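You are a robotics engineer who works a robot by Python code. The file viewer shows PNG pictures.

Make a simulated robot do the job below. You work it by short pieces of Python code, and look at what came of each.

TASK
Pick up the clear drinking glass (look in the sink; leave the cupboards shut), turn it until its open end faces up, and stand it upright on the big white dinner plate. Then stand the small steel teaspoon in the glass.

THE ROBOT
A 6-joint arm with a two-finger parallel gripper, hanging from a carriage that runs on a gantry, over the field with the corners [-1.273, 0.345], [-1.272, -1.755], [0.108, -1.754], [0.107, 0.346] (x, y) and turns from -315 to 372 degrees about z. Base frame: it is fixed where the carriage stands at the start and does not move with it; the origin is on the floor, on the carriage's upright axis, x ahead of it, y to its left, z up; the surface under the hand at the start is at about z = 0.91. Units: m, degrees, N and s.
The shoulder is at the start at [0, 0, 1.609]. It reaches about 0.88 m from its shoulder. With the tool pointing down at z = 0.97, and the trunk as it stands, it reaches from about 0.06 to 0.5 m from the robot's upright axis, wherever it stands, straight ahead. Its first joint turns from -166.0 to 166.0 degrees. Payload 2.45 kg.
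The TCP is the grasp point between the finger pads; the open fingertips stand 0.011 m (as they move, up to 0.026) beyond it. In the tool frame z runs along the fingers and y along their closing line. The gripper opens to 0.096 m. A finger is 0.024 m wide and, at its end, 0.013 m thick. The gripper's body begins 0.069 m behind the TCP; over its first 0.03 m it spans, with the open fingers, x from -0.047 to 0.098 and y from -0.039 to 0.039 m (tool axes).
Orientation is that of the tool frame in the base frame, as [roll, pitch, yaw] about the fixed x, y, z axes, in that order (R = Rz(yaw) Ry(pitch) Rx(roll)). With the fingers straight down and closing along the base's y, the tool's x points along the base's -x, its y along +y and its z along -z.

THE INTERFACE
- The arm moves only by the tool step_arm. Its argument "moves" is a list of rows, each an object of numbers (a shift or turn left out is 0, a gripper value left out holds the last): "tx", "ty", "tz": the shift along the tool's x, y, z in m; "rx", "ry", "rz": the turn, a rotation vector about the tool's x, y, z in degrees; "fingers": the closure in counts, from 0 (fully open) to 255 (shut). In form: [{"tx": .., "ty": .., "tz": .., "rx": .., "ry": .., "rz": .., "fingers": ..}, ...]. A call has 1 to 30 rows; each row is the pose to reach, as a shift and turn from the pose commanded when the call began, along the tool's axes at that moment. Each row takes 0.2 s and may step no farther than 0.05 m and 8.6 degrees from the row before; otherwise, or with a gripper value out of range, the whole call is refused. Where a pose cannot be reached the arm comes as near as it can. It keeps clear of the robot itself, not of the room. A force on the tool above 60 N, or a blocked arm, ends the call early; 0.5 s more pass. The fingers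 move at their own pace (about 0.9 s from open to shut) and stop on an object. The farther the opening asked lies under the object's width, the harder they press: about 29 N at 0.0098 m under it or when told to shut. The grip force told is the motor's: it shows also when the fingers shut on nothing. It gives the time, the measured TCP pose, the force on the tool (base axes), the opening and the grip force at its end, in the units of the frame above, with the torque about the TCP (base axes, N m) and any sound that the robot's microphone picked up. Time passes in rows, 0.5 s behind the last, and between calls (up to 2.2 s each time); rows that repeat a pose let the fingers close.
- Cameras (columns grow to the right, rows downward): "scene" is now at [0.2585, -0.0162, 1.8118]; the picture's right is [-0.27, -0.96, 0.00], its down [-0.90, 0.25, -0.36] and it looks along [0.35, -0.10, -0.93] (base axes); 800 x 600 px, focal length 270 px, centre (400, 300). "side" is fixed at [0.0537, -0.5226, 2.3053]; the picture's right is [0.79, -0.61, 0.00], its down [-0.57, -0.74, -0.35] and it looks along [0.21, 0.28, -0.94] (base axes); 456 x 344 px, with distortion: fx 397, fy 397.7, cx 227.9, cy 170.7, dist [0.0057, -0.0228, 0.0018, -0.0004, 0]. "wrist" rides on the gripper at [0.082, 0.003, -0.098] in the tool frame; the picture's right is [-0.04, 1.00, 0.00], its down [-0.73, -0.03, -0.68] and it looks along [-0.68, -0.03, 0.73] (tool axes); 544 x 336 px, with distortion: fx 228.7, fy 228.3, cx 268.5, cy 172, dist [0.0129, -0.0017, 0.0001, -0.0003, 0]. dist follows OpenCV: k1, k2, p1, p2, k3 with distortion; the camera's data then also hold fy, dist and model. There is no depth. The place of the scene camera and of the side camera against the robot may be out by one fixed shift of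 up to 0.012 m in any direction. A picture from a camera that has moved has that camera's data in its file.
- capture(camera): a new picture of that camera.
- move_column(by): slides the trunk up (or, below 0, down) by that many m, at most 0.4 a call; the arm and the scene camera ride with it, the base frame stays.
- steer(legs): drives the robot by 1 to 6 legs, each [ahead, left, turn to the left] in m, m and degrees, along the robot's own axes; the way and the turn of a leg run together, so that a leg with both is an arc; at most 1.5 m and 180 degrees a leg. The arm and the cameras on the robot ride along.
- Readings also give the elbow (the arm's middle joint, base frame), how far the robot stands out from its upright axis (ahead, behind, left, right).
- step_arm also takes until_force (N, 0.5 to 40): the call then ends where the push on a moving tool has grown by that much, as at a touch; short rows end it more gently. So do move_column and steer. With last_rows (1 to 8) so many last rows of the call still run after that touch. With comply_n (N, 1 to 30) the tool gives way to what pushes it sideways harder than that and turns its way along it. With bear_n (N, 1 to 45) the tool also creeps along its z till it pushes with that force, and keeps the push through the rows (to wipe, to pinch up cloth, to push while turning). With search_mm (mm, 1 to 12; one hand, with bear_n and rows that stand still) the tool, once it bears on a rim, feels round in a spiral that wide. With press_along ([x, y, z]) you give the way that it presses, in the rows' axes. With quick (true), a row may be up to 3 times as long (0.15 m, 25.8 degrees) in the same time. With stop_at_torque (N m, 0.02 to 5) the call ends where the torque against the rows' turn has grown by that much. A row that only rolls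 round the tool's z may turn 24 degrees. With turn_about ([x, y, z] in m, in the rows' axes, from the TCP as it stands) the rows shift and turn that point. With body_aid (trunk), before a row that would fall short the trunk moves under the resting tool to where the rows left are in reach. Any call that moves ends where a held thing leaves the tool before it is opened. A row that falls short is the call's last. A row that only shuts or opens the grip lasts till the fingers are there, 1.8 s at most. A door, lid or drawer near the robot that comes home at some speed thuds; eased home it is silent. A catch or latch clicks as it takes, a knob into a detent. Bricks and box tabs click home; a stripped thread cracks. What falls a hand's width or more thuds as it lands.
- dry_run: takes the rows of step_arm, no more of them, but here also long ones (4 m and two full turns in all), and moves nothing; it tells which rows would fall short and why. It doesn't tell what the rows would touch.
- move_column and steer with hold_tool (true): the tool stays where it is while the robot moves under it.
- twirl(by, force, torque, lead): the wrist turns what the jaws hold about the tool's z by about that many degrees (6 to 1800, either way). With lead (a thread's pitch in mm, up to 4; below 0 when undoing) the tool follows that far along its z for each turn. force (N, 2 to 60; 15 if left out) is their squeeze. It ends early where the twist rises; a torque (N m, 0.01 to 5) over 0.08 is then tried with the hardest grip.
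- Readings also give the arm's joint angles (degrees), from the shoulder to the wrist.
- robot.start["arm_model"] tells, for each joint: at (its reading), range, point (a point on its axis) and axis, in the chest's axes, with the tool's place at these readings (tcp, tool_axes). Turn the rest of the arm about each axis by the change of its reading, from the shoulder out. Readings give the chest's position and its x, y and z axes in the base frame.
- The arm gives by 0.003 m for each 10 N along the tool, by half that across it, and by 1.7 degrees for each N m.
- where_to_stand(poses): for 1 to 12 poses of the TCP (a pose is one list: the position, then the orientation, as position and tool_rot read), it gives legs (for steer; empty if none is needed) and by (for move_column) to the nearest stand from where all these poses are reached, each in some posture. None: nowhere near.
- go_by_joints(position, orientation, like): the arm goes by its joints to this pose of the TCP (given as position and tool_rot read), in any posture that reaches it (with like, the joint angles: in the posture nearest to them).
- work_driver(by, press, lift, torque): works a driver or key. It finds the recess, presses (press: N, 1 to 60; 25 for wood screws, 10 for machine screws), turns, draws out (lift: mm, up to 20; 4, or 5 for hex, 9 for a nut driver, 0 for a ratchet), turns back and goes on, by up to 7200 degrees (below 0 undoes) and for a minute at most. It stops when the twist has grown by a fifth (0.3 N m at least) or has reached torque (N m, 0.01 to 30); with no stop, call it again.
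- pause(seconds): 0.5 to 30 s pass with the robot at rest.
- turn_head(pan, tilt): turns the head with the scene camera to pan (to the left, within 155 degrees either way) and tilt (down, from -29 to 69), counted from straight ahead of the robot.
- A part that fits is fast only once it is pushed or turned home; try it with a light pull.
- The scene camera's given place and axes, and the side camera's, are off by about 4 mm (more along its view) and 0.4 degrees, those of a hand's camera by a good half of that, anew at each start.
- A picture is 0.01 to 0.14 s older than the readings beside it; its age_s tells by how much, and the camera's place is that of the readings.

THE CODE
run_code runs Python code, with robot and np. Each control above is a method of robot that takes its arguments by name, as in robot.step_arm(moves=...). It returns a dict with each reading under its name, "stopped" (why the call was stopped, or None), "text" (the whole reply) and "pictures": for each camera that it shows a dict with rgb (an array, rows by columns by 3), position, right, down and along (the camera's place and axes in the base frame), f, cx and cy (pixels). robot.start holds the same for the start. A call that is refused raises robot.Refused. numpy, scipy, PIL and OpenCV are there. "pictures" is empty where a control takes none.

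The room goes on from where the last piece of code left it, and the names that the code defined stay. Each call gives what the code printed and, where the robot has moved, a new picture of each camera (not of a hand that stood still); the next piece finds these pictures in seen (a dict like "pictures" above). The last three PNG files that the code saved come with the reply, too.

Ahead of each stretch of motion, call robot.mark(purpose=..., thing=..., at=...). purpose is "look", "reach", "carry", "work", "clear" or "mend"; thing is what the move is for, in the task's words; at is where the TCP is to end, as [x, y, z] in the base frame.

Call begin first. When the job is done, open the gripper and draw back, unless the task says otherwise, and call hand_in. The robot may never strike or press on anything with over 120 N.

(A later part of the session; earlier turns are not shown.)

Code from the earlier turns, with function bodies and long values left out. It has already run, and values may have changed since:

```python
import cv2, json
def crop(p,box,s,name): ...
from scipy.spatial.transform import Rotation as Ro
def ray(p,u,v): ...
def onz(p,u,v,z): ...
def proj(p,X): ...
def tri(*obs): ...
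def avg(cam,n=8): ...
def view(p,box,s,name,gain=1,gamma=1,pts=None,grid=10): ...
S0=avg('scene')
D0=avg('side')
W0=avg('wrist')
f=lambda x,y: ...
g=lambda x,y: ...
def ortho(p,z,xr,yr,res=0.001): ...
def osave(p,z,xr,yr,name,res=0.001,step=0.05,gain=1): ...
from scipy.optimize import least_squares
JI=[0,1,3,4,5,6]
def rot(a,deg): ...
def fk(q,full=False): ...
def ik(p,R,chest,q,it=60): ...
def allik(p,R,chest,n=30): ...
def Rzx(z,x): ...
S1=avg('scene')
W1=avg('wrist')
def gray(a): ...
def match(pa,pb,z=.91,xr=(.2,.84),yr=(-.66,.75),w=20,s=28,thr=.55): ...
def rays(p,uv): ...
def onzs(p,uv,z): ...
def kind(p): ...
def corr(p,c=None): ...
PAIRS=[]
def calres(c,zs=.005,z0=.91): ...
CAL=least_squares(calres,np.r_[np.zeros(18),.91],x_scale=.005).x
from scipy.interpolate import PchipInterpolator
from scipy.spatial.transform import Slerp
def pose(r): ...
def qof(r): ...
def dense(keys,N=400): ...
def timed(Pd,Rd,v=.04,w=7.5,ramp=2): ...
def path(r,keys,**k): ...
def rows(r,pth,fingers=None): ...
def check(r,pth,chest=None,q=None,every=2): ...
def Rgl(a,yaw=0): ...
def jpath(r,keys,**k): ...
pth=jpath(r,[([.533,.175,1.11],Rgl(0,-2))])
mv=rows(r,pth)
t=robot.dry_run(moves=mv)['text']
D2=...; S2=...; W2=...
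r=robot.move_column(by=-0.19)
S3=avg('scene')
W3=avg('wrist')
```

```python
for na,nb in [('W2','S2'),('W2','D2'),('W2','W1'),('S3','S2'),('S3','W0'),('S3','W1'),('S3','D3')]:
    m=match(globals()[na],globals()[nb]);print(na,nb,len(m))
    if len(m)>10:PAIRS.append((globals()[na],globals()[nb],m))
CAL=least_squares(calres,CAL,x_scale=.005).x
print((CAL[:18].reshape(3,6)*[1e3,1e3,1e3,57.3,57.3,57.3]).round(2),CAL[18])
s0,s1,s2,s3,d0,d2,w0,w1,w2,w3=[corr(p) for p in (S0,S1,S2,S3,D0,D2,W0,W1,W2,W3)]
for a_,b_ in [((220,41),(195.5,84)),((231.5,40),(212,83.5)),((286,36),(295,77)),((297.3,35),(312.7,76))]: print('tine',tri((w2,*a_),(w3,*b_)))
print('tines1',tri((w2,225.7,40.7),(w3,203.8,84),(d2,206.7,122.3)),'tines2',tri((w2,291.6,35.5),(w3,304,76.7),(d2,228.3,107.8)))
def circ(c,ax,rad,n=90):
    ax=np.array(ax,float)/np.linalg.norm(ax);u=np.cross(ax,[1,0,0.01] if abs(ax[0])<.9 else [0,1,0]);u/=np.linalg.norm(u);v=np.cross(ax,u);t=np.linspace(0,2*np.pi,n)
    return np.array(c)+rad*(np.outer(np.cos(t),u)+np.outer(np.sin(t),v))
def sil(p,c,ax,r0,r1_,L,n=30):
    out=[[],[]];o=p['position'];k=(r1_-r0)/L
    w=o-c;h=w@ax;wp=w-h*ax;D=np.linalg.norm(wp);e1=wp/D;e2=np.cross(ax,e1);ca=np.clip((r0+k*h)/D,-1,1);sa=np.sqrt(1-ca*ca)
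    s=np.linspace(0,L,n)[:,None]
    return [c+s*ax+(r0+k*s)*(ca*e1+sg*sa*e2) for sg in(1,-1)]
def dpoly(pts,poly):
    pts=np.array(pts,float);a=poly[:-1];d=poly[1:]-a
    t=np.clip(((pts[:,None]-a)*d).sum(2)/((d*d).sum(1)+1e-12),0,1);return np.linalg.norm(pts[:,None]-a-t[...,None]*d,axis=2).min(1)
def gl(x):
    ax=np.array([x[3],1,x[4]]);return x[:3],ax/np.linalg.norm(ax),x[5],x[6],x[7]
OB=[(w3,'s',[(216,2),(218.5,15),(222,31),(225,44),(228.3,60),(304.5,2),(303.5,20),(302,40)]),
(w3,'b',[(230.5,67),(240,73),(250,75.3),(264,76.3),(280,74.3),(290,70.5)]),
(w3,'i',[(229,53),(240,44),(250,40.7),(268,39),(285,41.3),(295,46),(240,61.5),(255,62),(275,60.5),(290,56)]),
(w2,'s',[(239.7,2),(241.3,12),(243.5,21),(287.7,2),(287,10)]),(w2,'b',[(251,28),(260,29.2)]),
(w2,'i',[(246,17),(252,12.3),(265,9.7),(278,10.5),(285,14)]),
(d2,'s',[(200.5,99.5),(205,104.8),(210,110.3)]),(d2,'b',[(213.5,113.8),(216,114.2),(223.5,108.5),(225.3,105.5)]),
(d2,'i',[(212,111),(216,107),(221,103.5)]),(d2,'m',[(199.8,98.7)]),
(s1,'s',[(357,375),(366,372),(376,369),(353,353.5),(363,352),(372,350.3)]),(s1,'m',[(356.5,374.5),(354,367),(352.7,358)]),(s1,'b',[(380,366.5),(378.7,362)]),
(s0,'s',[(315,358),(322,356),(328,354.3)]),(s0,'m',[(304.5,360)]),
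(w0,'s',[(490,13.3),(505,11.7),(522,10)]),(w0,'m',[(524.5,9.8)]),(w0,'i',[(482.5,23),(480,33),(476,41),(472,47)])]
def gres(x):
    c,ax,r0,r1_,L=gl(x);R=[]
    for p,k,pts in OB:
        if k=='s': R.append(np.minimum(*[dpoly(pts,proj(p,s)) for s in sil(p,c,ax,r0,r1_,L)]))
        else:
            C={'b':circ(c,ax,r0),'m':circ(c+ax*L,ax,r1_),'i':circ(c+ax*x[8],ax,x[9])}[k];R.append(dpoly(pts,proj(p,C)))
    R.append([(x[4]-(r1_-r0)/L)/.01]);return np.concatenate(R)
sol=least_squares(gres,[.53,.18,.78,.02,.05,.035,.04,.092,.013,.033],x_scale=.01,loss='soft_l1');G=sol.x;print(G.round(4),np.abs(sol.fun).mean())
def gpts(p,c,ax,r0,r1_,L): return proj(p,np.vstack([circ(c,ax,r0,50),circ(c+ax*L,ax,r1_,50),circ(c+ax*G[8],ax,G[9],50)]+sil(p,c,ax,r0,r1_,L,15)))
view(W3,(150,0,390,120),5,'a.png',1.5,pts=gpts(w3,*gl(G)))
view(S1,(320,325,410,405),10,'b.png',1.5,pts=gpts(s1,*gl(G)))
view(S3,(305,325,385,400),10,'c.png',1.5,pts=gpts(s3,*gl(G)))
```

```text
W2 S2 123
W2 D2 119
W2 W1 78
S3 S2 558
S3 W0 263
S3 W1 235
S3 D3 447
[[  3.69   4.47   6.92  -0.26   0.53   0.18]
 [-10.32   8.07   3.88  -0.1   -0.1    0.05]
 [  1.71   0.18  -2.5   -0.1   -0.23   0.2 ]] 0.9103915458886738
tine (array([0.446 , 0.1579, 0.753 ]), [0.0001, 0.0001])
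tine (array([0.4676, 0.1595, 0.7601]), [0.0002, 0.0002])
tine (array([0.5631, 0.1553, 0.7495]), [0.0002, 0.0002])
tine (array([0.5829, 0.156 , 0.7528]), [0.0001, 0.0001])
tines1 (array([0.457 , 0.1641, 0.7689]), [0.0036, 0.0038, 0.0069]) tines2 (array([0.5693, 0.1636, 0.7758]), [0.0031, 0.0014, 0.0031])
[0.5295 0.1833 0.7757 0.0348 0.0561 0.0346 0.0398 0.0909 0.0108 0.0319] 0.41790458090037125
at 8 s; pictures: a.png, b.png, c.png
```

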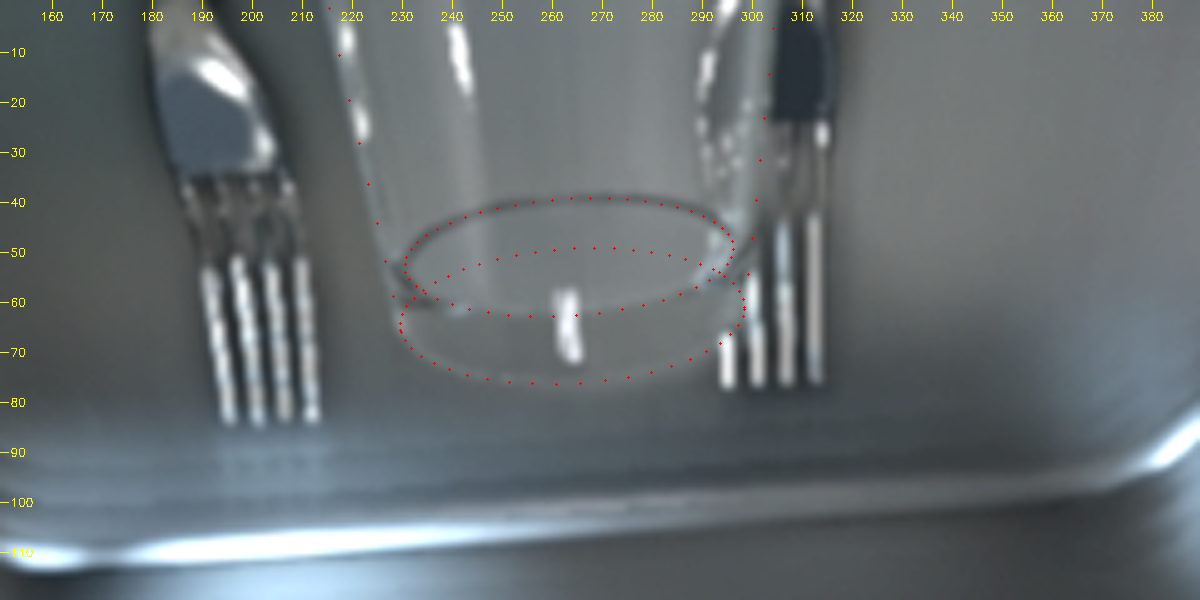

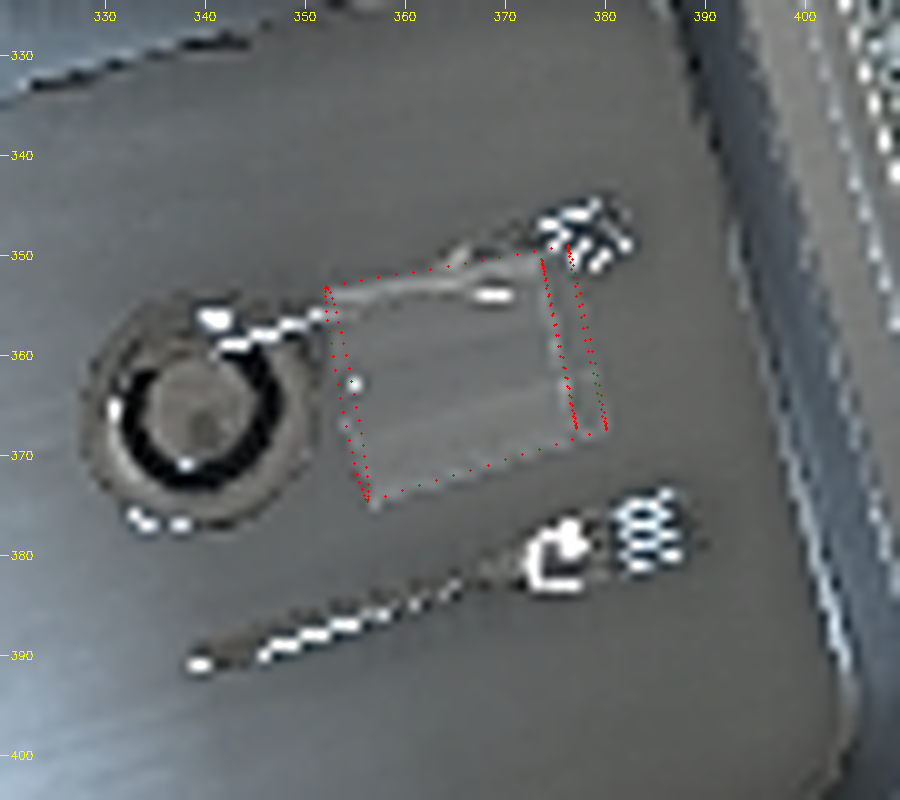

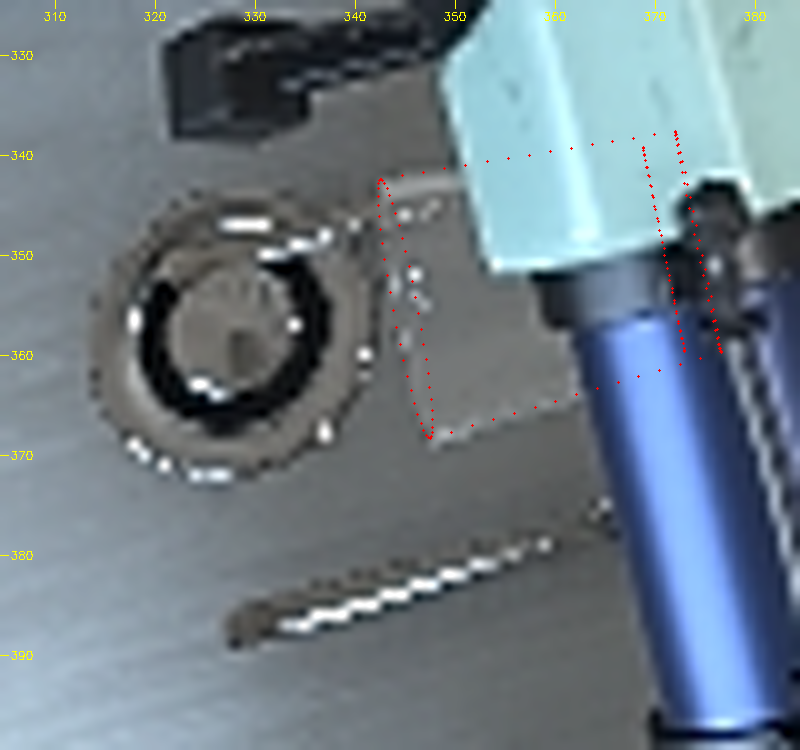

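```python
c,ax,_,_,_=gl(G);Rg=Rgl(22,-2);pg=c+ax*.042-Rg[:,2]*.004;print(pg)
pth=path(r,[([.532,.218,.855],Rgl(6,-2)),(pg+[0,0,.028],Rgl(17,-2)),(pg,Rg)],v=.018,w=4,ramp=3);check(r,pth,every=3)
sp=np.array([[.567,.332,z] for z in np.arange(1.11,1.2,.01)])
cl=[np.linalg.norm(sp-(p-R[:,2]*.2216),axis=1).min().round(3) for p,R in pth];print(cl)
mv=rows(r,pth);t=robot.dry_run(moves=mv)['text'];print(t)
if 'would fall short' not in t and min(cl)>.1:
    robot.mark(purpose="reach",thing="clear drinking glass",at=pg.tolist())
    r=robot.step_arm(moves=mv);print(r['text'])
    S4=avg('scene');D4=avg('side');W4=avg('wrist');r4=r
    view(W4,(90,0,450,300),3,'a.png',1.3,pts=gpts(corr(W4),*gl(G)),grid=20)
```

```text
[0.53100616 0.22669445 0.78171675]
0 [0.534 0.178 0.918] q [  -1.   16.   91.   -0. -107.   93.] err 0.0000 elb [0.23 0.17 1.09] wr [0.534 0.179 1.139] cam [0.537 0.261 1.015]
3 [0.533 0.203 0.886] q [  -5.   15.   85.   -2. -101.   97.] err 0.0000 elb [0.23 0.18 1.09] wr [0.533 0.211 1.107] cam [0.536 0.288 0.981]
6 [0.531 0.223 0.838] q [-11.  17.  74.  -9. -93. 103.] err 0.0000 elb [0.23 0.2  1.09] wr [0.533 0.259 1.057] cam [0.535 0.32  0.921]
9 [0.531 0.227 0.795] q [-17.  21.  57. -19. -85. 111.] err 0.0000 elb [0.26 0.22 1.1 ] wr [0.534 0.302 1.003] cam [0.535 0.337 0.859]
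11 [0.531 0.227 0.782] q [-17.  23.  51. -21. -82. 114.] err 0.0000 elb [0.27 0.23 1.11] wr [0.534 0.31  0.987] cam [0.535 0.339 0.842]
[np.float64(0.157), np.float64(0.15), np.float64(0.14), np.float64(0.125), np.float64(0.112), np.float64(0.103), np.float64(0.096), np.float64(0.095), np.float64(0.104), np.float64(0.116), np.float64(0.124), np.float64(0.129)]
every row is in reach
at 8 s; pictures: scene, wrist, side
```

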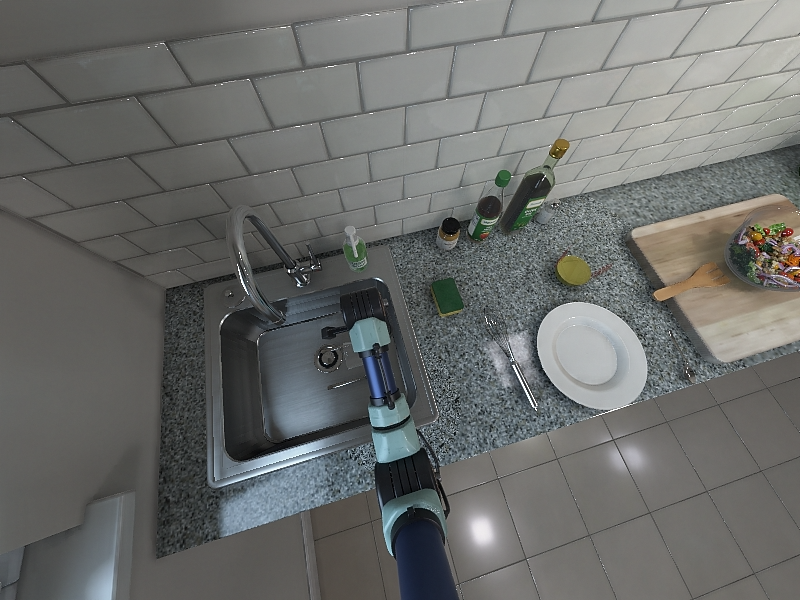

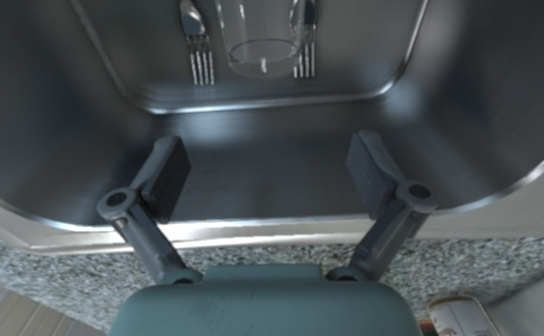

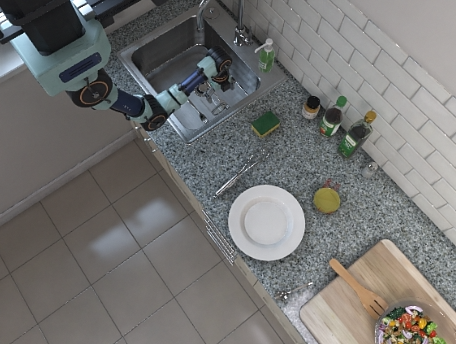

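```python
pth=path(r,[([.5315,.205,.85],Rgl(5,-2)),([.531,.219,.807],Rgl(14,-2)),(pg,Rg)],v=.018,w=4,ramp=3)
cl=[float(np.linalg.norm(sp-(p-R[:,2]*.2216),axis=1).min().round(3)) for p,R in pth];print(cl)
mv=rows(r,pth);t=robot.dry_run(moves=mv)['text'];print(t)
if 'would fall short' not in t and min(cl)>.1:
    robot.mark(purpose="reach",thing="clear drinking glass",at=pg.tolist())
    r=robot.step_arm(moves=mv);print(r['text'])
    S4=avg('scene');D4=avg('side');W4=avg('wrist');r4=r
    view(W4,(90,0,450,300),3,'a.png',1.3,pts=gpts(corr(W4),*gl(G)),grid=20)
```

```text
[0.158, 0.154, 0.147, 0.136, 0.126, 0.119, 0.113, 0.11, 0.115, 0.121, 0.126, 0.129]
every row is in reach
time: 11.0
position: [0.5307, 0.2257, 0.7826]
tool_rot: [179.7, 22.2, 88.0]
wrist_force: [-0.1, -0.1, 0.2]
ft_torque: [-0.03, -0.01, -0.02]
gripper_width: 0.0961
gripper_force: 0.1
joint angles: [-17.3, 23.0, 0.0, 50.7, -21.1, -81.9, 114.0]
elbow: [0.2655, 0.2267, 1.1059]
joints allow a turn about the tool's z of: [50.0, -280.0]
trunk travel left (down, up): [-0.373, 0.229]
robot x, y, heading: [0.1001, 0.1714, 0.0]
stands out: [0.5, 0.094, 0.194, 0.125]
chest position: [0.1002, 0.1731, 1.418]
chest axes: [[1.0, 0.0023, 0.0], [-0.0023, 1.0, -0.0001], [0.0, 0.0001, 1.0]]
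head pan, tilt: [-15.5, 68.8]
at 11 s; pictures: scene, wrist, side, a.png
```

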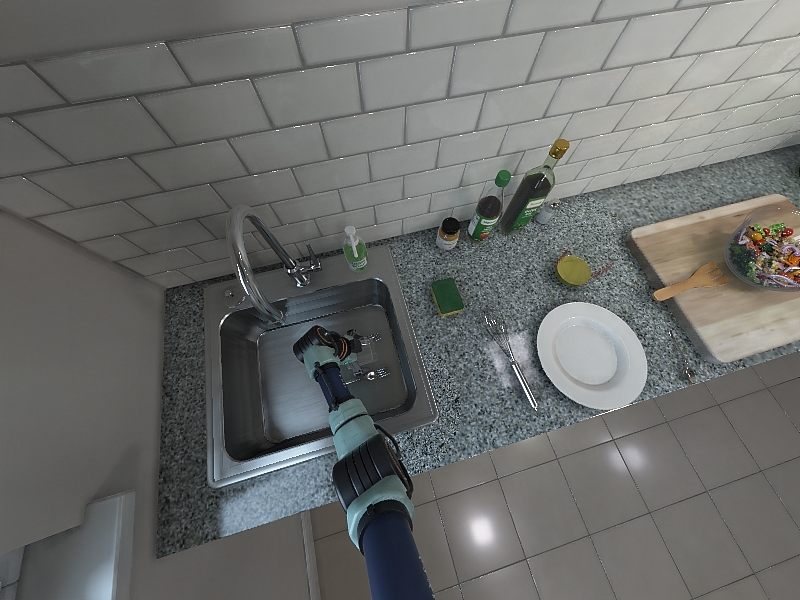

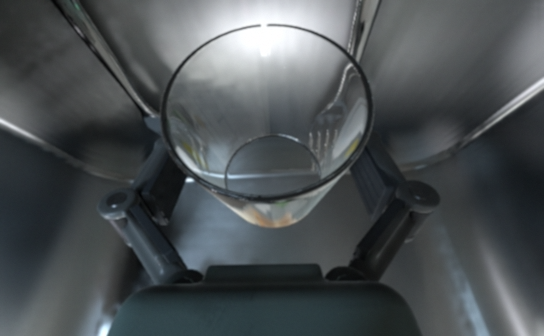

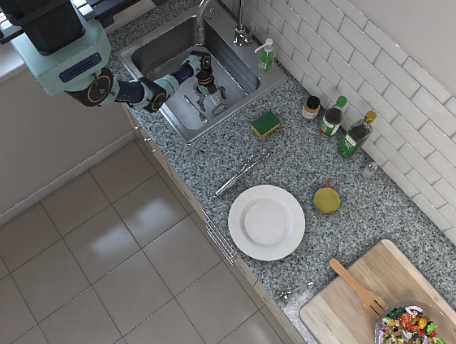

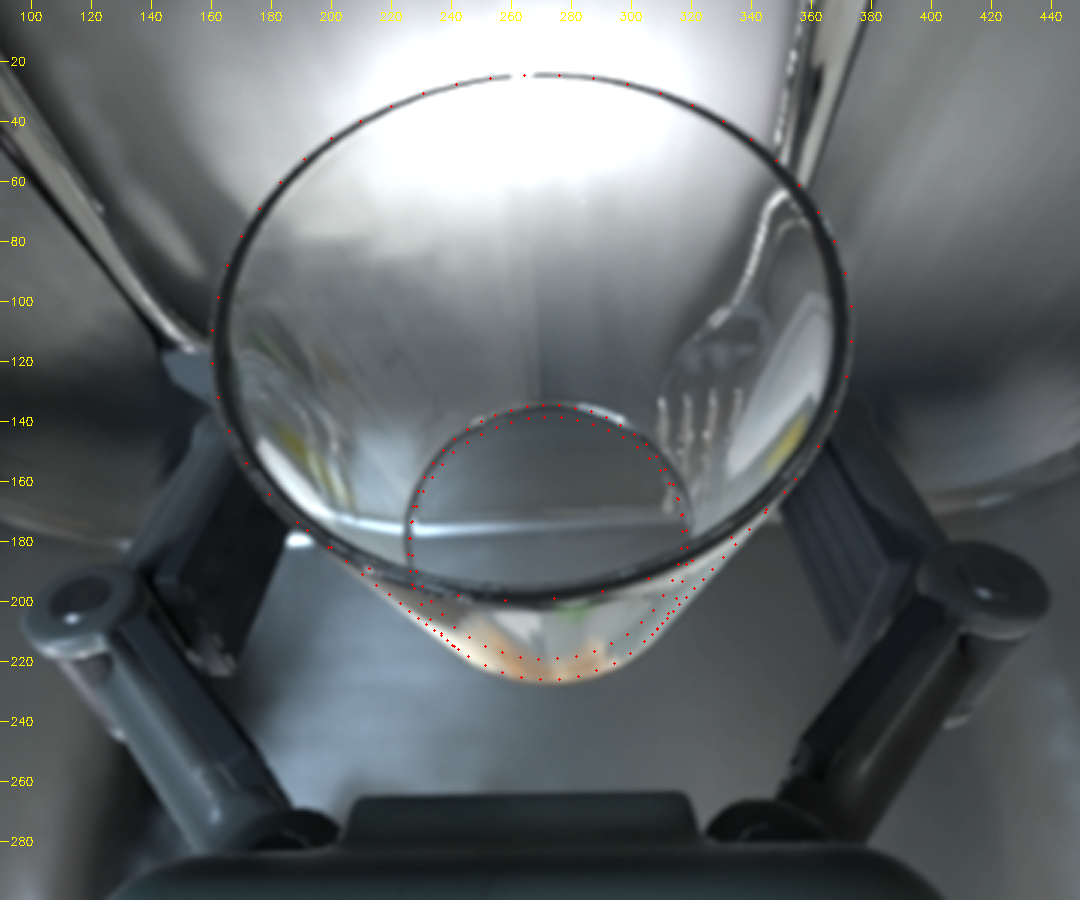

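```python
robot.mark(purpose="reach",thing="clear drinking glass",at=pg.tolist())
r=robot.step_arm(moves=[{'fingers':45},{'fingers':70},{'fingers':92}]);print(r['text'])
W5=avg('wrist');r5=r
view(W5,(90,0,450,300),3,'a.png',1.3,pts=gpts(corr(W5),*gl(G)),grid=20)
# plate
def rimfit(p,c0,z):
    gimg=cv2.cvtColor(p['rgb'],cv2.COLOR_RGB2GRAY).astype(np.float32);out=[]
    for t in np.radians(np.arange(0,360,5)):
        rr=np.arange(.11,.165,.0005);uv=proj(p,np.c_[c0[0]+rr*np.cos(t),c0[1]+rr*np.sin(t),np.full(len(rr),z)]).astype(np.float32)
        v=cv2.remap(gimg,uv[:,:1],uv[:,1:],cv2.INTER_LINEAR)[:,0];th=(np.median(v[:15])+np.median(v[-30:]))/2;k=np.argmax(v<th);out.append(uv[k])
    return np.array(out)
obs=[(p,rimfit(p,(.355,-.352),.93)) for p in (s1,s2,s3,d2)]
obs.append((w0,np.array([[112,15],[140,32.5],[175,39.5],[210,33.5],[235,17]])))
so=least_squares(lambda x:np.concatenate([np.linalg.norm(onzs(p,uv,x[2])[:,:2]-x[:2],axis=1)-x[3] for p,uv in obs])/.001,[.35,-.35,.93,.135],loss='soft_l1');PL=so.x;print('plate',PL.round(4),np.abs(so.fun).mean())
osave(d2,.917,(.18,.53),(-.68,-.18),'b.png',res=.0005,step=.02)
osave(s3,.917,(.18,.53),(-.68,-.18),'c.png',res=.0005,step=.02)
```

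```text
time: 12.3
position: [0.5306, 0.226, 0.7829]
tool_rot: [179.7, 22.2, 87.9]
wrist_force: [0.3, -0.4, 0.7]
mean force: [0.18, -0.16, 0.0]
ft_torque: [-0.01, -0.02, 0.03]
gripper_width: 0.0743
gripper_force: 28.1
joint angles: [-17.3, 22.9, 0.0, 50.9, -21.1, -81.9, 114.0]
elbow: [0.2655, 0.2267, 1.1059]
joints allow a turn about the tool's z of: [50.0, -280.0]
trunk travel left (down, up): [-0.373, 0.229]
robot x, y, heading: [0.1001, 0.1714, 0.0]
stands out: [0.489, 0.094, 0.194, 0.125]
chest position: [0.1003, 0.1731, 1.418]
chest axes: [[1.0, 0.0023, 0.0], [-0.0023, 1.0, 0.0], [0.0, 0.0, 1.0]]
head pan, tilt: [-15.5, 68.8]
plate [ 0.3423 -0.3441  0.9366  0.1349] 0.5221870039940192
at 12 s; pictures: scene, wrist, side, a.png, b.png, c.png
```

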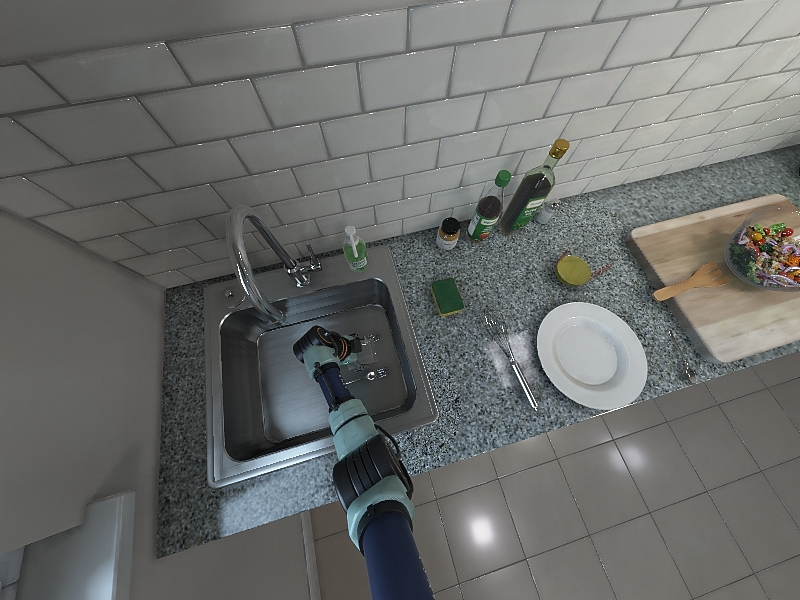

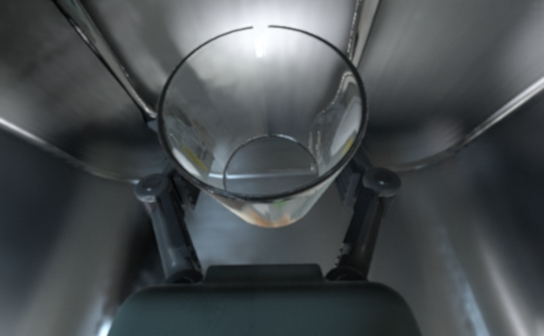

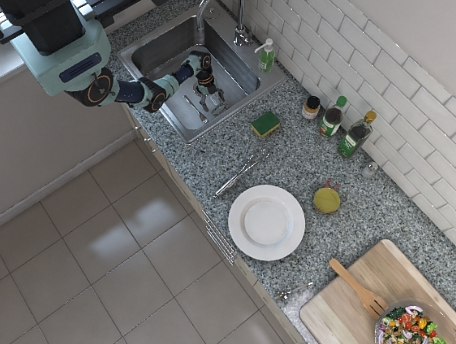

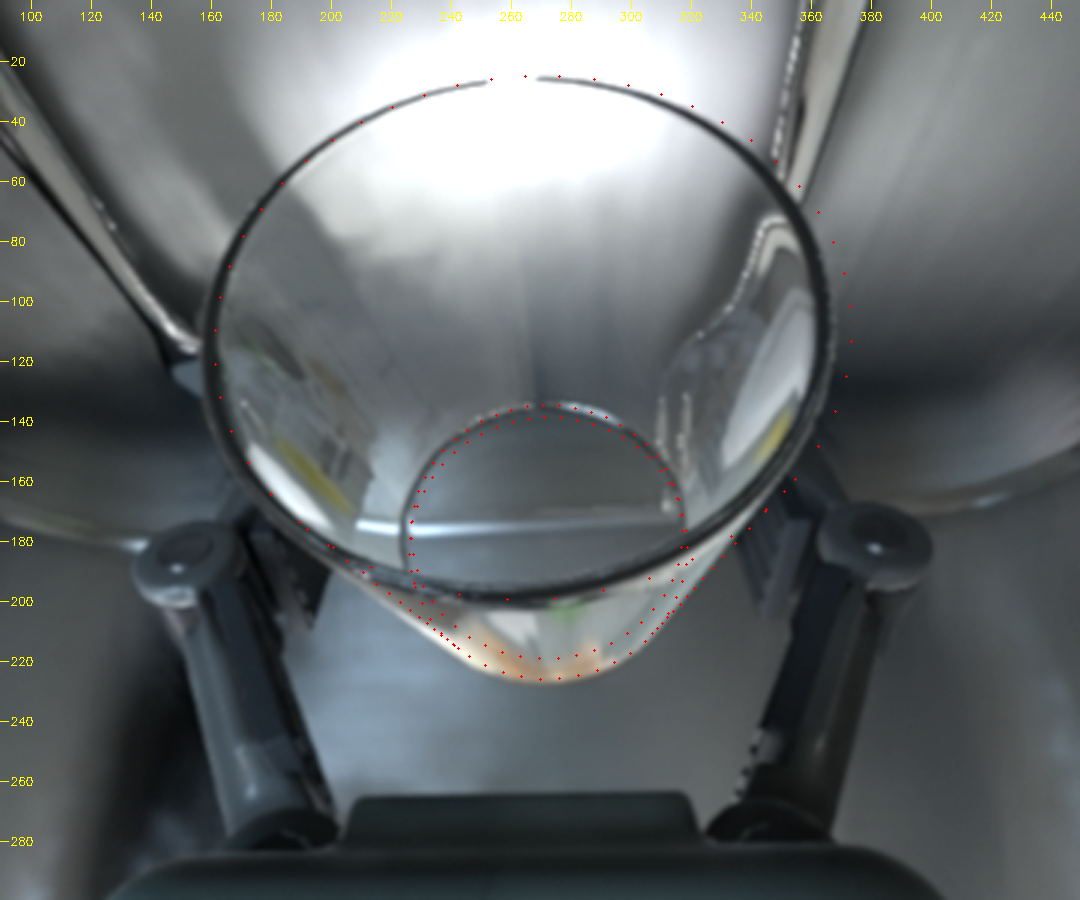

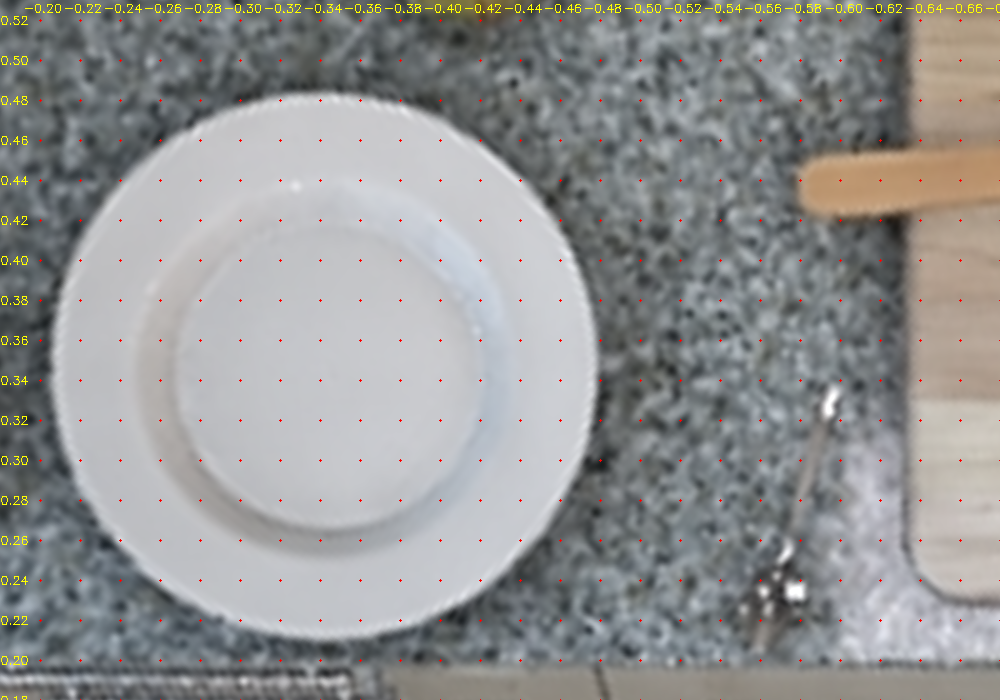

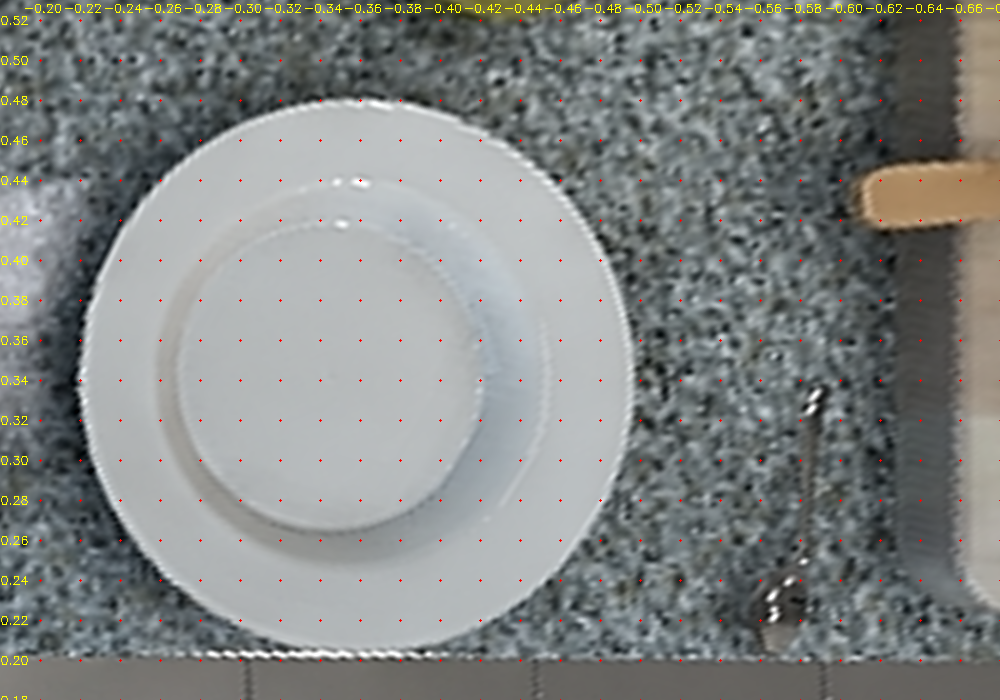

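```python
pc=np.array([.342,-.344,.917])
def Rup(yaw,a=25.3):
    a=np.radians(a);return rot([0,0,1],yaw)@Rzx([0,np.cos(a),-np.sin(a)],[0,0,1])
def Rsp(b,az=-15):
    b=np.radians(b);return rot([0,0,1],az)@Rzx([-np.sin(b),0,-np.cos(b)],[-np.cos(b),0,np.sin(b)])
for ch in ([0,-.3],[-.05,-.3],[-.05,-.35],[-.1,-.35],[-.1,-.45],[-.13,-.5]):
    ch=np.r_[ch,1.418];print(ch)
    for yaw in (-20,-35,-50):
        q,e=ik(pc+[0,0,.044],Rup(yaw),ch,[30,12,78,65,-90,90]);print('  place',yaw,q.round(),round(e,4))
    for b in (15,25):
        for dz in (0,.05):
            q,e=ik([.328,-.593,.937+dz],Rsp(b),ch,[20,20,60,0,-100,0]);print('  spoon',b,dz,q.round(),round(e,4))
    for az in (0,30,50):
        q,e=ik(pc+[-.02,0,.14],Rsp(-70,az),ch,[20,0,90,30,-50,-30]);print('  insert',az,q.round(),round(e,4))
```

```text
[ 0.    -0.3    1.418]
  place -20 [  40.    3.   92.   65. -110.   86.] 0.0
  place -35 [ 43.  -6. 101.  65. -99.  92.] 0.0
  place -50 [ 43. -14. 109.  64. -85.  98.] 0.0
  spoon 15 0 [  39.   26.   78.   -7. -115.  -26.] 0.0119
  spoon 15 0.05 [  39.   28.   85.   -7. -115.  -27.] 0.0705
  spoon 25 0 [  37.   32.   65.  -11. -115.  -26.] 0.0301
  spoon 25 0.05 [  37.   33.   73.  -12. -115.  -28.] 0.0916
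  insert 0 [ 21. -37. 137.  34. -37. -36.] 0.0
  insert 30 [ 46. -21. 129.  67. -84. -69.] 0.0
  insert 50 [  47.   -9.  119.   73. -103.  -73.] 0.0
[-0.05  -0.3    1.418]
  place -20 [  36.    9.   84.   65. -106.   86.] 0.0
  place -35 [ 37.   1.  95.  65. -94.  94.] 0.0
  place -50 [ 36.  -8. 103.  63. -80. 101.] 0.0
  spoon 15 0 [  35.   33.   65.   -6. -112.  -22.] 0.0
  spoon 15 0.05 [  35.   35.   73.   -6. -115.  -23.] 0.0383
  spoon 25 0 [  34.   42.   48.   -9. -113.  -21.] 0.0
  spoon 25 0.05 [  34.   41.   58.   -9. -115.  -23.] 0.0494
  insert 0 [ 15. -28. 133.  23. -38. -24.] 0.0
  insert 30 [ 38. -15. 124.  63. -77. -64.] 0.0
  insert 50 [ 41.  -3. 114.  71. -97. -71.] 0.0
[-0.05  -0.35   1.418]
  place -20 [  29.    5.   90.   65. -100.   90.] 0.0
  place -35 [ 30.  -4.  99.  64. -88.  97.] 0.0
  place -50 [ 27. -12. 107.  61. -72. 105.] 0.0
  spoon 15 0 [  31.   28.   74.   -4. -115.  -17.] 0.0074
  spoon 15 0.05 [  31.   30.   81.   -5. -115.  -18.] 0.0659
  spoon 25 0 [  30.   35.   60.   -7. -115.  -17.] 0.0229
  spoon 25 0.05 [  30.   36.   68.   -8. -115.  -18.] 0.0857
  insert 0 [ -2. -29. 134.  -3. -35.   4.] 0.0
  insert 30 [ 27. -20. 128.  58. -68. -59.] 0.0
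  insert 50 [ 33.  -8. 118.  69. -90. -69.] 0.0
[-0.1   -0.35   1.418]
  place -20 [ 26.  12.  80.  65. -96.  90.] 0.0
  place -35 [ 26.   3.  91.  64. -84.  98.] 0.0
  place -50 [ 23.  -5. 100.  60. -69. 108.] 0.0
  spoon 15 0 [  28.   37.   59.   -4. -110.  -14.] 0.0
  spoon 15 0.05 [  28.   38.   67.   -4. -115.  -15.] 0.0259
  spoon 25 0 [  27.   47.   37.   -5. -109.  -13.] 0.0
  spoon 25 0.05 [  27.   45.   50.   -6. -115.  -14.] 0.0303
  insert 0 [ -2. -20. 128.  -2. -38.   2.] 0.0
  insert 30 [ 22. -12. 122.  55. -65. -55.] 0.0
  insert 50 [ 28.  -1. 111.  67. -86. -67.] 0.0
[-0.1   -0.45   1.418]
  place -20 [ 12.   7.  88.  64. -85.  97.] 0.0
  place -35 [ 10.  -2.  97.  61. -70. 106.] 0.0
  place -50 [  5.  -9. 104.  52. -53. 119.] 0.0
  spoon 15 0 [  18.   29.   73.   -1. -115.   -3.] 0.0079
  spoon 15 0.05 [  18.   31.   80.   -1. -115.   -4.] 0.0667
  spoon 25 0 [  18.   36.   57.   -1. -115.   -3.] 0.0225
  spoon 25 0.05 [  18.   37.   67.   -2. -115.   -4.] 0.0864
  insert 0 [-26. -16. 125. -35. -47.  35.] 0.0
  insert 30 [ -0. -15. 124.  38. -49. -38.] 0.0
  insert 50 [ 11.  -7. 117.  60. -72. -59.] 0.0
[-0.13  -0.5    1.418]
  place -20 [  5.  10.  83.  63. -77.  99.] 0.0
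  place -35 [  1.   2.  93.  58. -62. 111.] 0.0
  place -50 [ -5.  -4.  99.  46. -46. 127.] 0.0
  spoon 15 0 [  12.   32.   67.    1. -114.    3.] 0.0
  spoon 15 0.05 [  12.   33.   75.    1. -115.    4.] 0.052
  spoon 25 0 [  12.   40.   50.    1. -115.    3.] 0.0014
  spoon 25 0.05 [  12.   40.   60.    2. -115.    4.] 0.0666
  insert 0 [-33.  -7. 117. -40. -51.  40.] 0.0
  insert 30 [-11.  -9. 119.  26. -44. -26.] 0.0
  insert 50 [  1.  -3. 113.  54. -64. -54.] 0.0
at 12 s; pictures: none, as the robot has not moved
```

```python
for ch in ([0,-.35],[-.03,-.37],[-.06,-.38],[-.08,-.45]):
    ch=np.r_[ch,1.52];print(ch)
    for yaw in (-20,-35):
        q,e=ik(pc+[0,0,.044],Rup(yaw),ch,[30,12,78,65,-90,90]);print('  place',yaw,q.round(),round(e,4))
    for b in (15,22):
        for dz in (0,.05):
            q,e=ik([.328,-.593,.937+dz],Rsp(b),ch,[20,20,60,0,-100,0]);print('  spoon',b,dz,q.round(),round(e,4))
    for az in (0,30):
        q,e=ik(pc+[-.02,0,.14],Rsp(-70,az),ch,[20,0,90,30,-50,-30]);print('  insert',az,q.round(),round(e,4))
p0,R0_=pose(r)
pth=path(r,[([.5305,.222,.808],Rgl(14,-2)),([.523,.213,.86],Rgl(-6,-5)),([.50,.205,.93],Rgl(-38,-14)),([.472,.2,.975],Rup(-25))],v=.025,w=6.5,ramp=3);check(r,pth)
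print([float(np.linalg.norm(sp-(p-R[:,2]*.2216),axis=1).min().round(3)) for p,R in pth])
print([float(np.linalg.norm(sp-(p+R@[.082,0,-.098]),axis=1).min().round(3)) for p,R in pth])
for p,R in pth[::2]: print([(p+R@[-.05,0,z]).round(3) for z in (-.069,-.13,-.22)])
gb=R0_.T@(c-p0);ga=R0_.T@ax
print([float(circ(p+R@gb,R@ga,.0346)[:,2].min().round(4)) for p,R in pth])
mv=rows(r,pth);print(robot.dry_run(moves=mv)['text'])
```

```text
[ 0.   -0.35  1.52]
  place -20 [ 34.   1.  74.  62. -96.  71.] 0.0
  place -35 [ 35.  -7.  84.  65. -84.  77.] 0.0
  spoon 15 0 [  34.   21.   66.   -5. -101.  -19.] 0.0
  spoon 15 0.05 [  34.   20.   77.   -5. -111.  -20.] 0.0
  spoon 22 0 [  33.   26.   56.   -7. -103.  -18.] 0.0
  spoon 22 0.05 [  33.   25.   68.   -7. -114.  -20.] 0.0
  insert 0 [ -3. -37. 118. -14. -12.  15.] 0.0
  insert 30 [ 35. -27. 114.  70. -65. -84.] 0.0
[-0.03 -0.37  1.52]
  place -20 [ 28.   4.  71.  64. -91.  73.] 0.0
  place -35 [ 28.  -5.  81.  67. -78.  80.] 0.0
  spoon 15 0 [  30.   24.   62.   -4. -100.  -15.] 0.0
  spoon 15 0.05 [  30.   23.   73.   -4. -110.  -16.] 0.0
  spoon 22 0 [  29.   30.   50.   -5. -101.  -14.] 0.0
  spoon 22 0.05 [  29.   28.   63.   -6. -112.  -15.] 0.0
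  insert 0 [-10. -31. 116. -34. -18.  36.] 0.0
  insert 30 [ 24. -24. 112.  67. -56. -79.] 0.0
[-0.06 -0.38  1.52]
  place -20 [ 25.   8.  66.  64. -87.  74.] 0.0
  place -35 [ 24.  -1.  77.  67. -74.  82.] 0.0
  spoon 15 0 [ 27.  29.  54.  -3. -97. -12.] 0.0
  spoon 15 0.05 [  27.   27.   66.   -3. -108.  -13.] 0.0
  spoon 22 0 [ 27.  36.  38.  -4. -96. -11.] 0.0
  spoon 22 0.05 [  27.   33.   55.   -5. -109.  -12.] 0.0
  insert 0 [-12. -26. 113. -33. -20.  36.] 0.0
  insert 30 [ 19. -21. 109.  65. -51. -75.] 0.0
[-0.08 -0.45  1.52]
  place -20 [ 13.   7.  67.  67. -77.  78.] 0.0
  place -35 [ 11.  -2.  78.  69. -62.  87.] 0.0
  spoon 15 0 [ 19.  27.  57.  -1. -99.  -4.] 0.0
  spoon 15 0.05 [  19.   25.   69.   -1. -109.   -4.] 0.0
  spoon 22 0 [ 19.  34.  43.  -1. -99.  -4.] 0.0
  spoon 22 0.05 [  19.   31.   58.   -1. -111.   -4.] 0.0
  insert 0 [-29. -19. 108. -54. -34.  59.] 0.0
  insert 30 [ -0. -19. 108.  55. -35. -60.] 0.0
0 [0.531 0.225 0.788] q [-17.  22.  55. -20. -83. 112.] err 0.0000 elb [0.26 0.22 1.1 ] wr [0.532 0.303 0.995] cam [0.534 0.336 0.851]
2 [0.53  0.221 0.812] q [-13.  18.  67. -12. -88. 105.] err 0.0000 elb [0.24 0.2  1.09] wr [0.532 0.269 1.029] cam [0.534 0.322 0.89 ]
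4 [0.526 0.215 0.846] q [ -5.  14.  80.   0. -94. 100.] err 0.0000 elb [0.22 0.18 1.08] wr [0.526 0.214 1.068] cam [0.532 0.297 0.944]
6 [0.519 0.211 0.877] q [  2.  12.  88.  13. -98.  97.] err 0.0000 elb [0.21 0.17 1.08] wr [0.513 0.161 1.093] cam [0.525 0.268 0.991]
8 [0.51  0.208 0.904] q [   9.    9.   93.   26. -101.   96.] err 0.0000 elb [0.19 0.16 1.07] wr [0.494 0.114 1.104] cam [0.516 0.239 1.028]
10 [0.5   0.205 0.93 ] q [  15.    7.   97.   39. -101.   97.] err 0.0000 elb [0.17 0.15 1.07] wr [0.468 0.073 1.105] cam [0.501 0.21  1.057]
12 [0.488 0.203 0.952] q [  21.    3.   99.   51. -100.   97.] err 0.0000 elb [0.15 0.15 1.07] wr [0.434 0.042 1.095] cam [0.481 0.182 1.078]
14 [0.477 0.201 0.969] q [ 26.  -1. 101.  61. -98.  97.] err 0.0000 elb [0.13 0.16 1.06] wr [0.402 0.024 1.078] cam [0.46  0.16  1.088]
16 [0.472 0.2   0.975] q [ 28.  -3. 101.  65. -96.  96.] err 0.0000 elb [0.12 0.16 1.06] wr [0.387 0.018 1.07 ] cam [0.449 0.151 1.091]
[0.123, 0.114, 0.109, 0.115, 0.132, 0.155, 0.18, 0.205, 0.23, 0.254, 0.277, 0.299, 0.319, 0.338, 0.351, 0.36, 0.364]
[0.261, 0.245, 0.223, 0.196, 0.173, 0.155, 0.142, 0.135, 0.134, 0.139, 0.148, 0.161, 0.176, 0.192, 0.204, 0.212, 0.216]
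[array([0.53 , 0.203, 0.87 ]), array([0.53 , 0.224, 0.927]), array([0.531, 0.256, 1.012])]
[array([0.529, 0.187, 0.89 ]), array([0.53 , 0.201, 0.95 ]), array([0.53 , 0.22 , 1.038])]
[array([0.522, 0.165, 0.915]), array([0.522, 0.165, 0.976]), array([0.523, 0.164, 1.066])]
[array([0.512, 0.147, 0.933]), array([0.51 , 0.133, 0.992]), array([0.508, 0.113, 1.08 ])]
[array([0.498, 0.134, 0.945]), array([0.493, 0.108, 1.   ]), array([0.487, 0.07 , 1.081])]
[array([0.481, 0.126, 0.953]), array([0.472, 0.089, 1.002]), array([0.458, 0.036, 1.073])]
[array([0.461, 0.122, 0.958]), array([0.446, 0.078, 0.998]), array([0.424, 0.013, 1.056])]
[array([0.444, 0.123, 0.959]), array([0.423, 0.074, 0.99 ]), array([0.393, 0.002, 1.034])]
[array([0.437, 0.124, 0.959]), array([0.413, 0.074, 0.985]), array([0.379, 0.   , 1.024])]
[0.7451, 0.753, 0.7642, 0.7781, 0.7917, 0.8054, 0.819, 0.8325, 0.846, 0.8596, 0.8733, 0.8869, 0.9003, 0.9133, 0.9228, 0.929, 0.9319]
every row is in reach
at 12 s; pictures: scene, wrist, side
```

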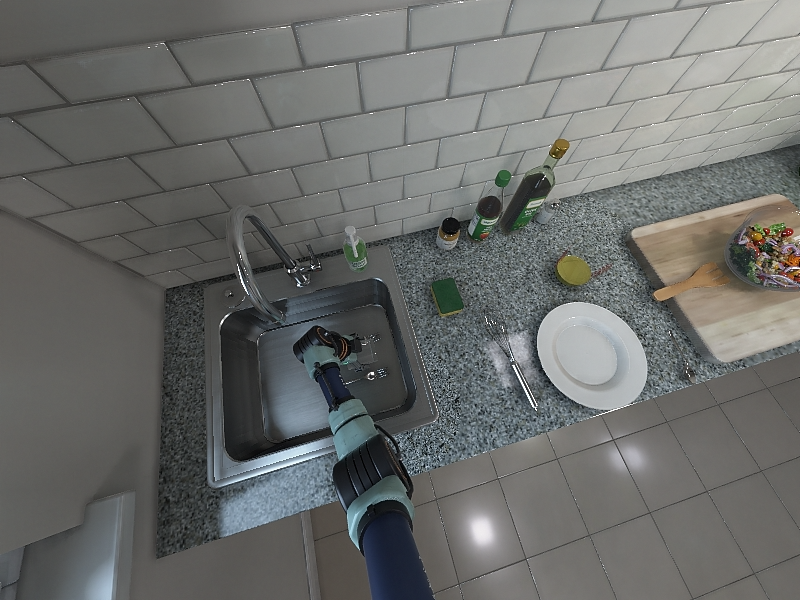

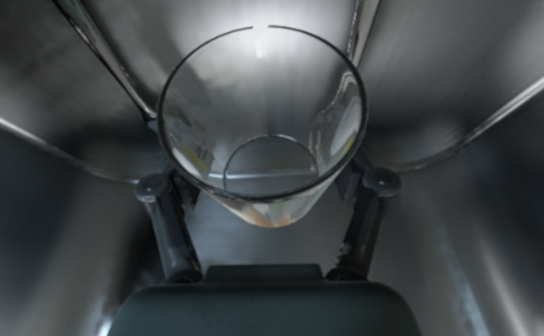

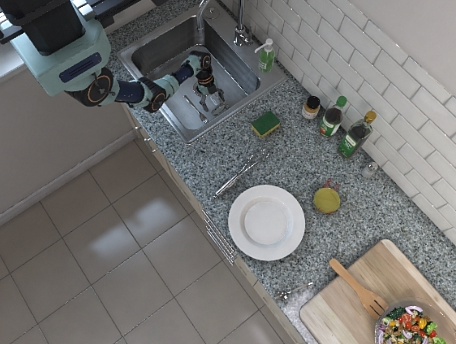

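```python
pth=path(r,[([.5305,.224,.808],Rgl(14,-2)),([.523,.221,.86],Rgl(-6,-5)),([.50,.218,.93],Rgl(-38,-14)),([.472,.215,.975],Rup(-25))],v=.025,w=6,ramp=3)
print(min(float(np.linalg.norm(sp-(p-R[:,2]*.2216),axis=1).min().round(3)) for p,R in pth))
mv=rows(r,pth);t=robot.dry_run(moves=mv)['text'];print(t)
if 'would fall short' not in t:
    robot.mark(purpose="carry",thing="clear drinking glass",at=[.342,-.344,.961])
    r=robot.step_arm(moves=mv);print(r['text'])
    S6=avg('scene');D6=avg('side');W6=avg('wrist');r6=r
    p,R=pose(r)
    view(W6,(90,0,450,300),3,'a.png',1.1,pts=gpts(corr(W6),p+R@gb,R@ga,*gl(G)[2:]),grid=20)
    view(S6,(300,315,420,415),8,'b.png',1.5)
```

```text
0.108
every row is in reach
time: 16.6
position: [0.471, 0.2142, 0.9744]
tool_rot: [-179.1, -64.8, 63.9]
wrist_force: [-1.0, -0.8, -2.9]
ft_torque: [0.02, 0.01, 0.02]
gripper_width: 0.0743
gripper_force: 27.8
joint angles: [26.3, -3.7, 0.0, 101.5, 65.2, -94.3, 97.0]
elbow: [0.1115, 0.1683, 1.0618]
joints allow a turn about the tool's z of: [70.0, -270.0]
trunk travel left (down, up): [-0.373, 0.229]
robot x, y, heading: [0.1001, 0.1714, 0.0]
stands out: [0.426, 0.094, 0.106, 0.203]
chest position: [0.1, 0.1731, 1.418]
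chest axes: [[1.0, 0.0023, -0.0003], [-0.0023, 1.0, 0.0], [0.0003, 0.0, 1.0]]
head pan, tilt: [-15.5, 68.8]
at 17 s; pictures: scene, wrist, side, a.png, b.png
```

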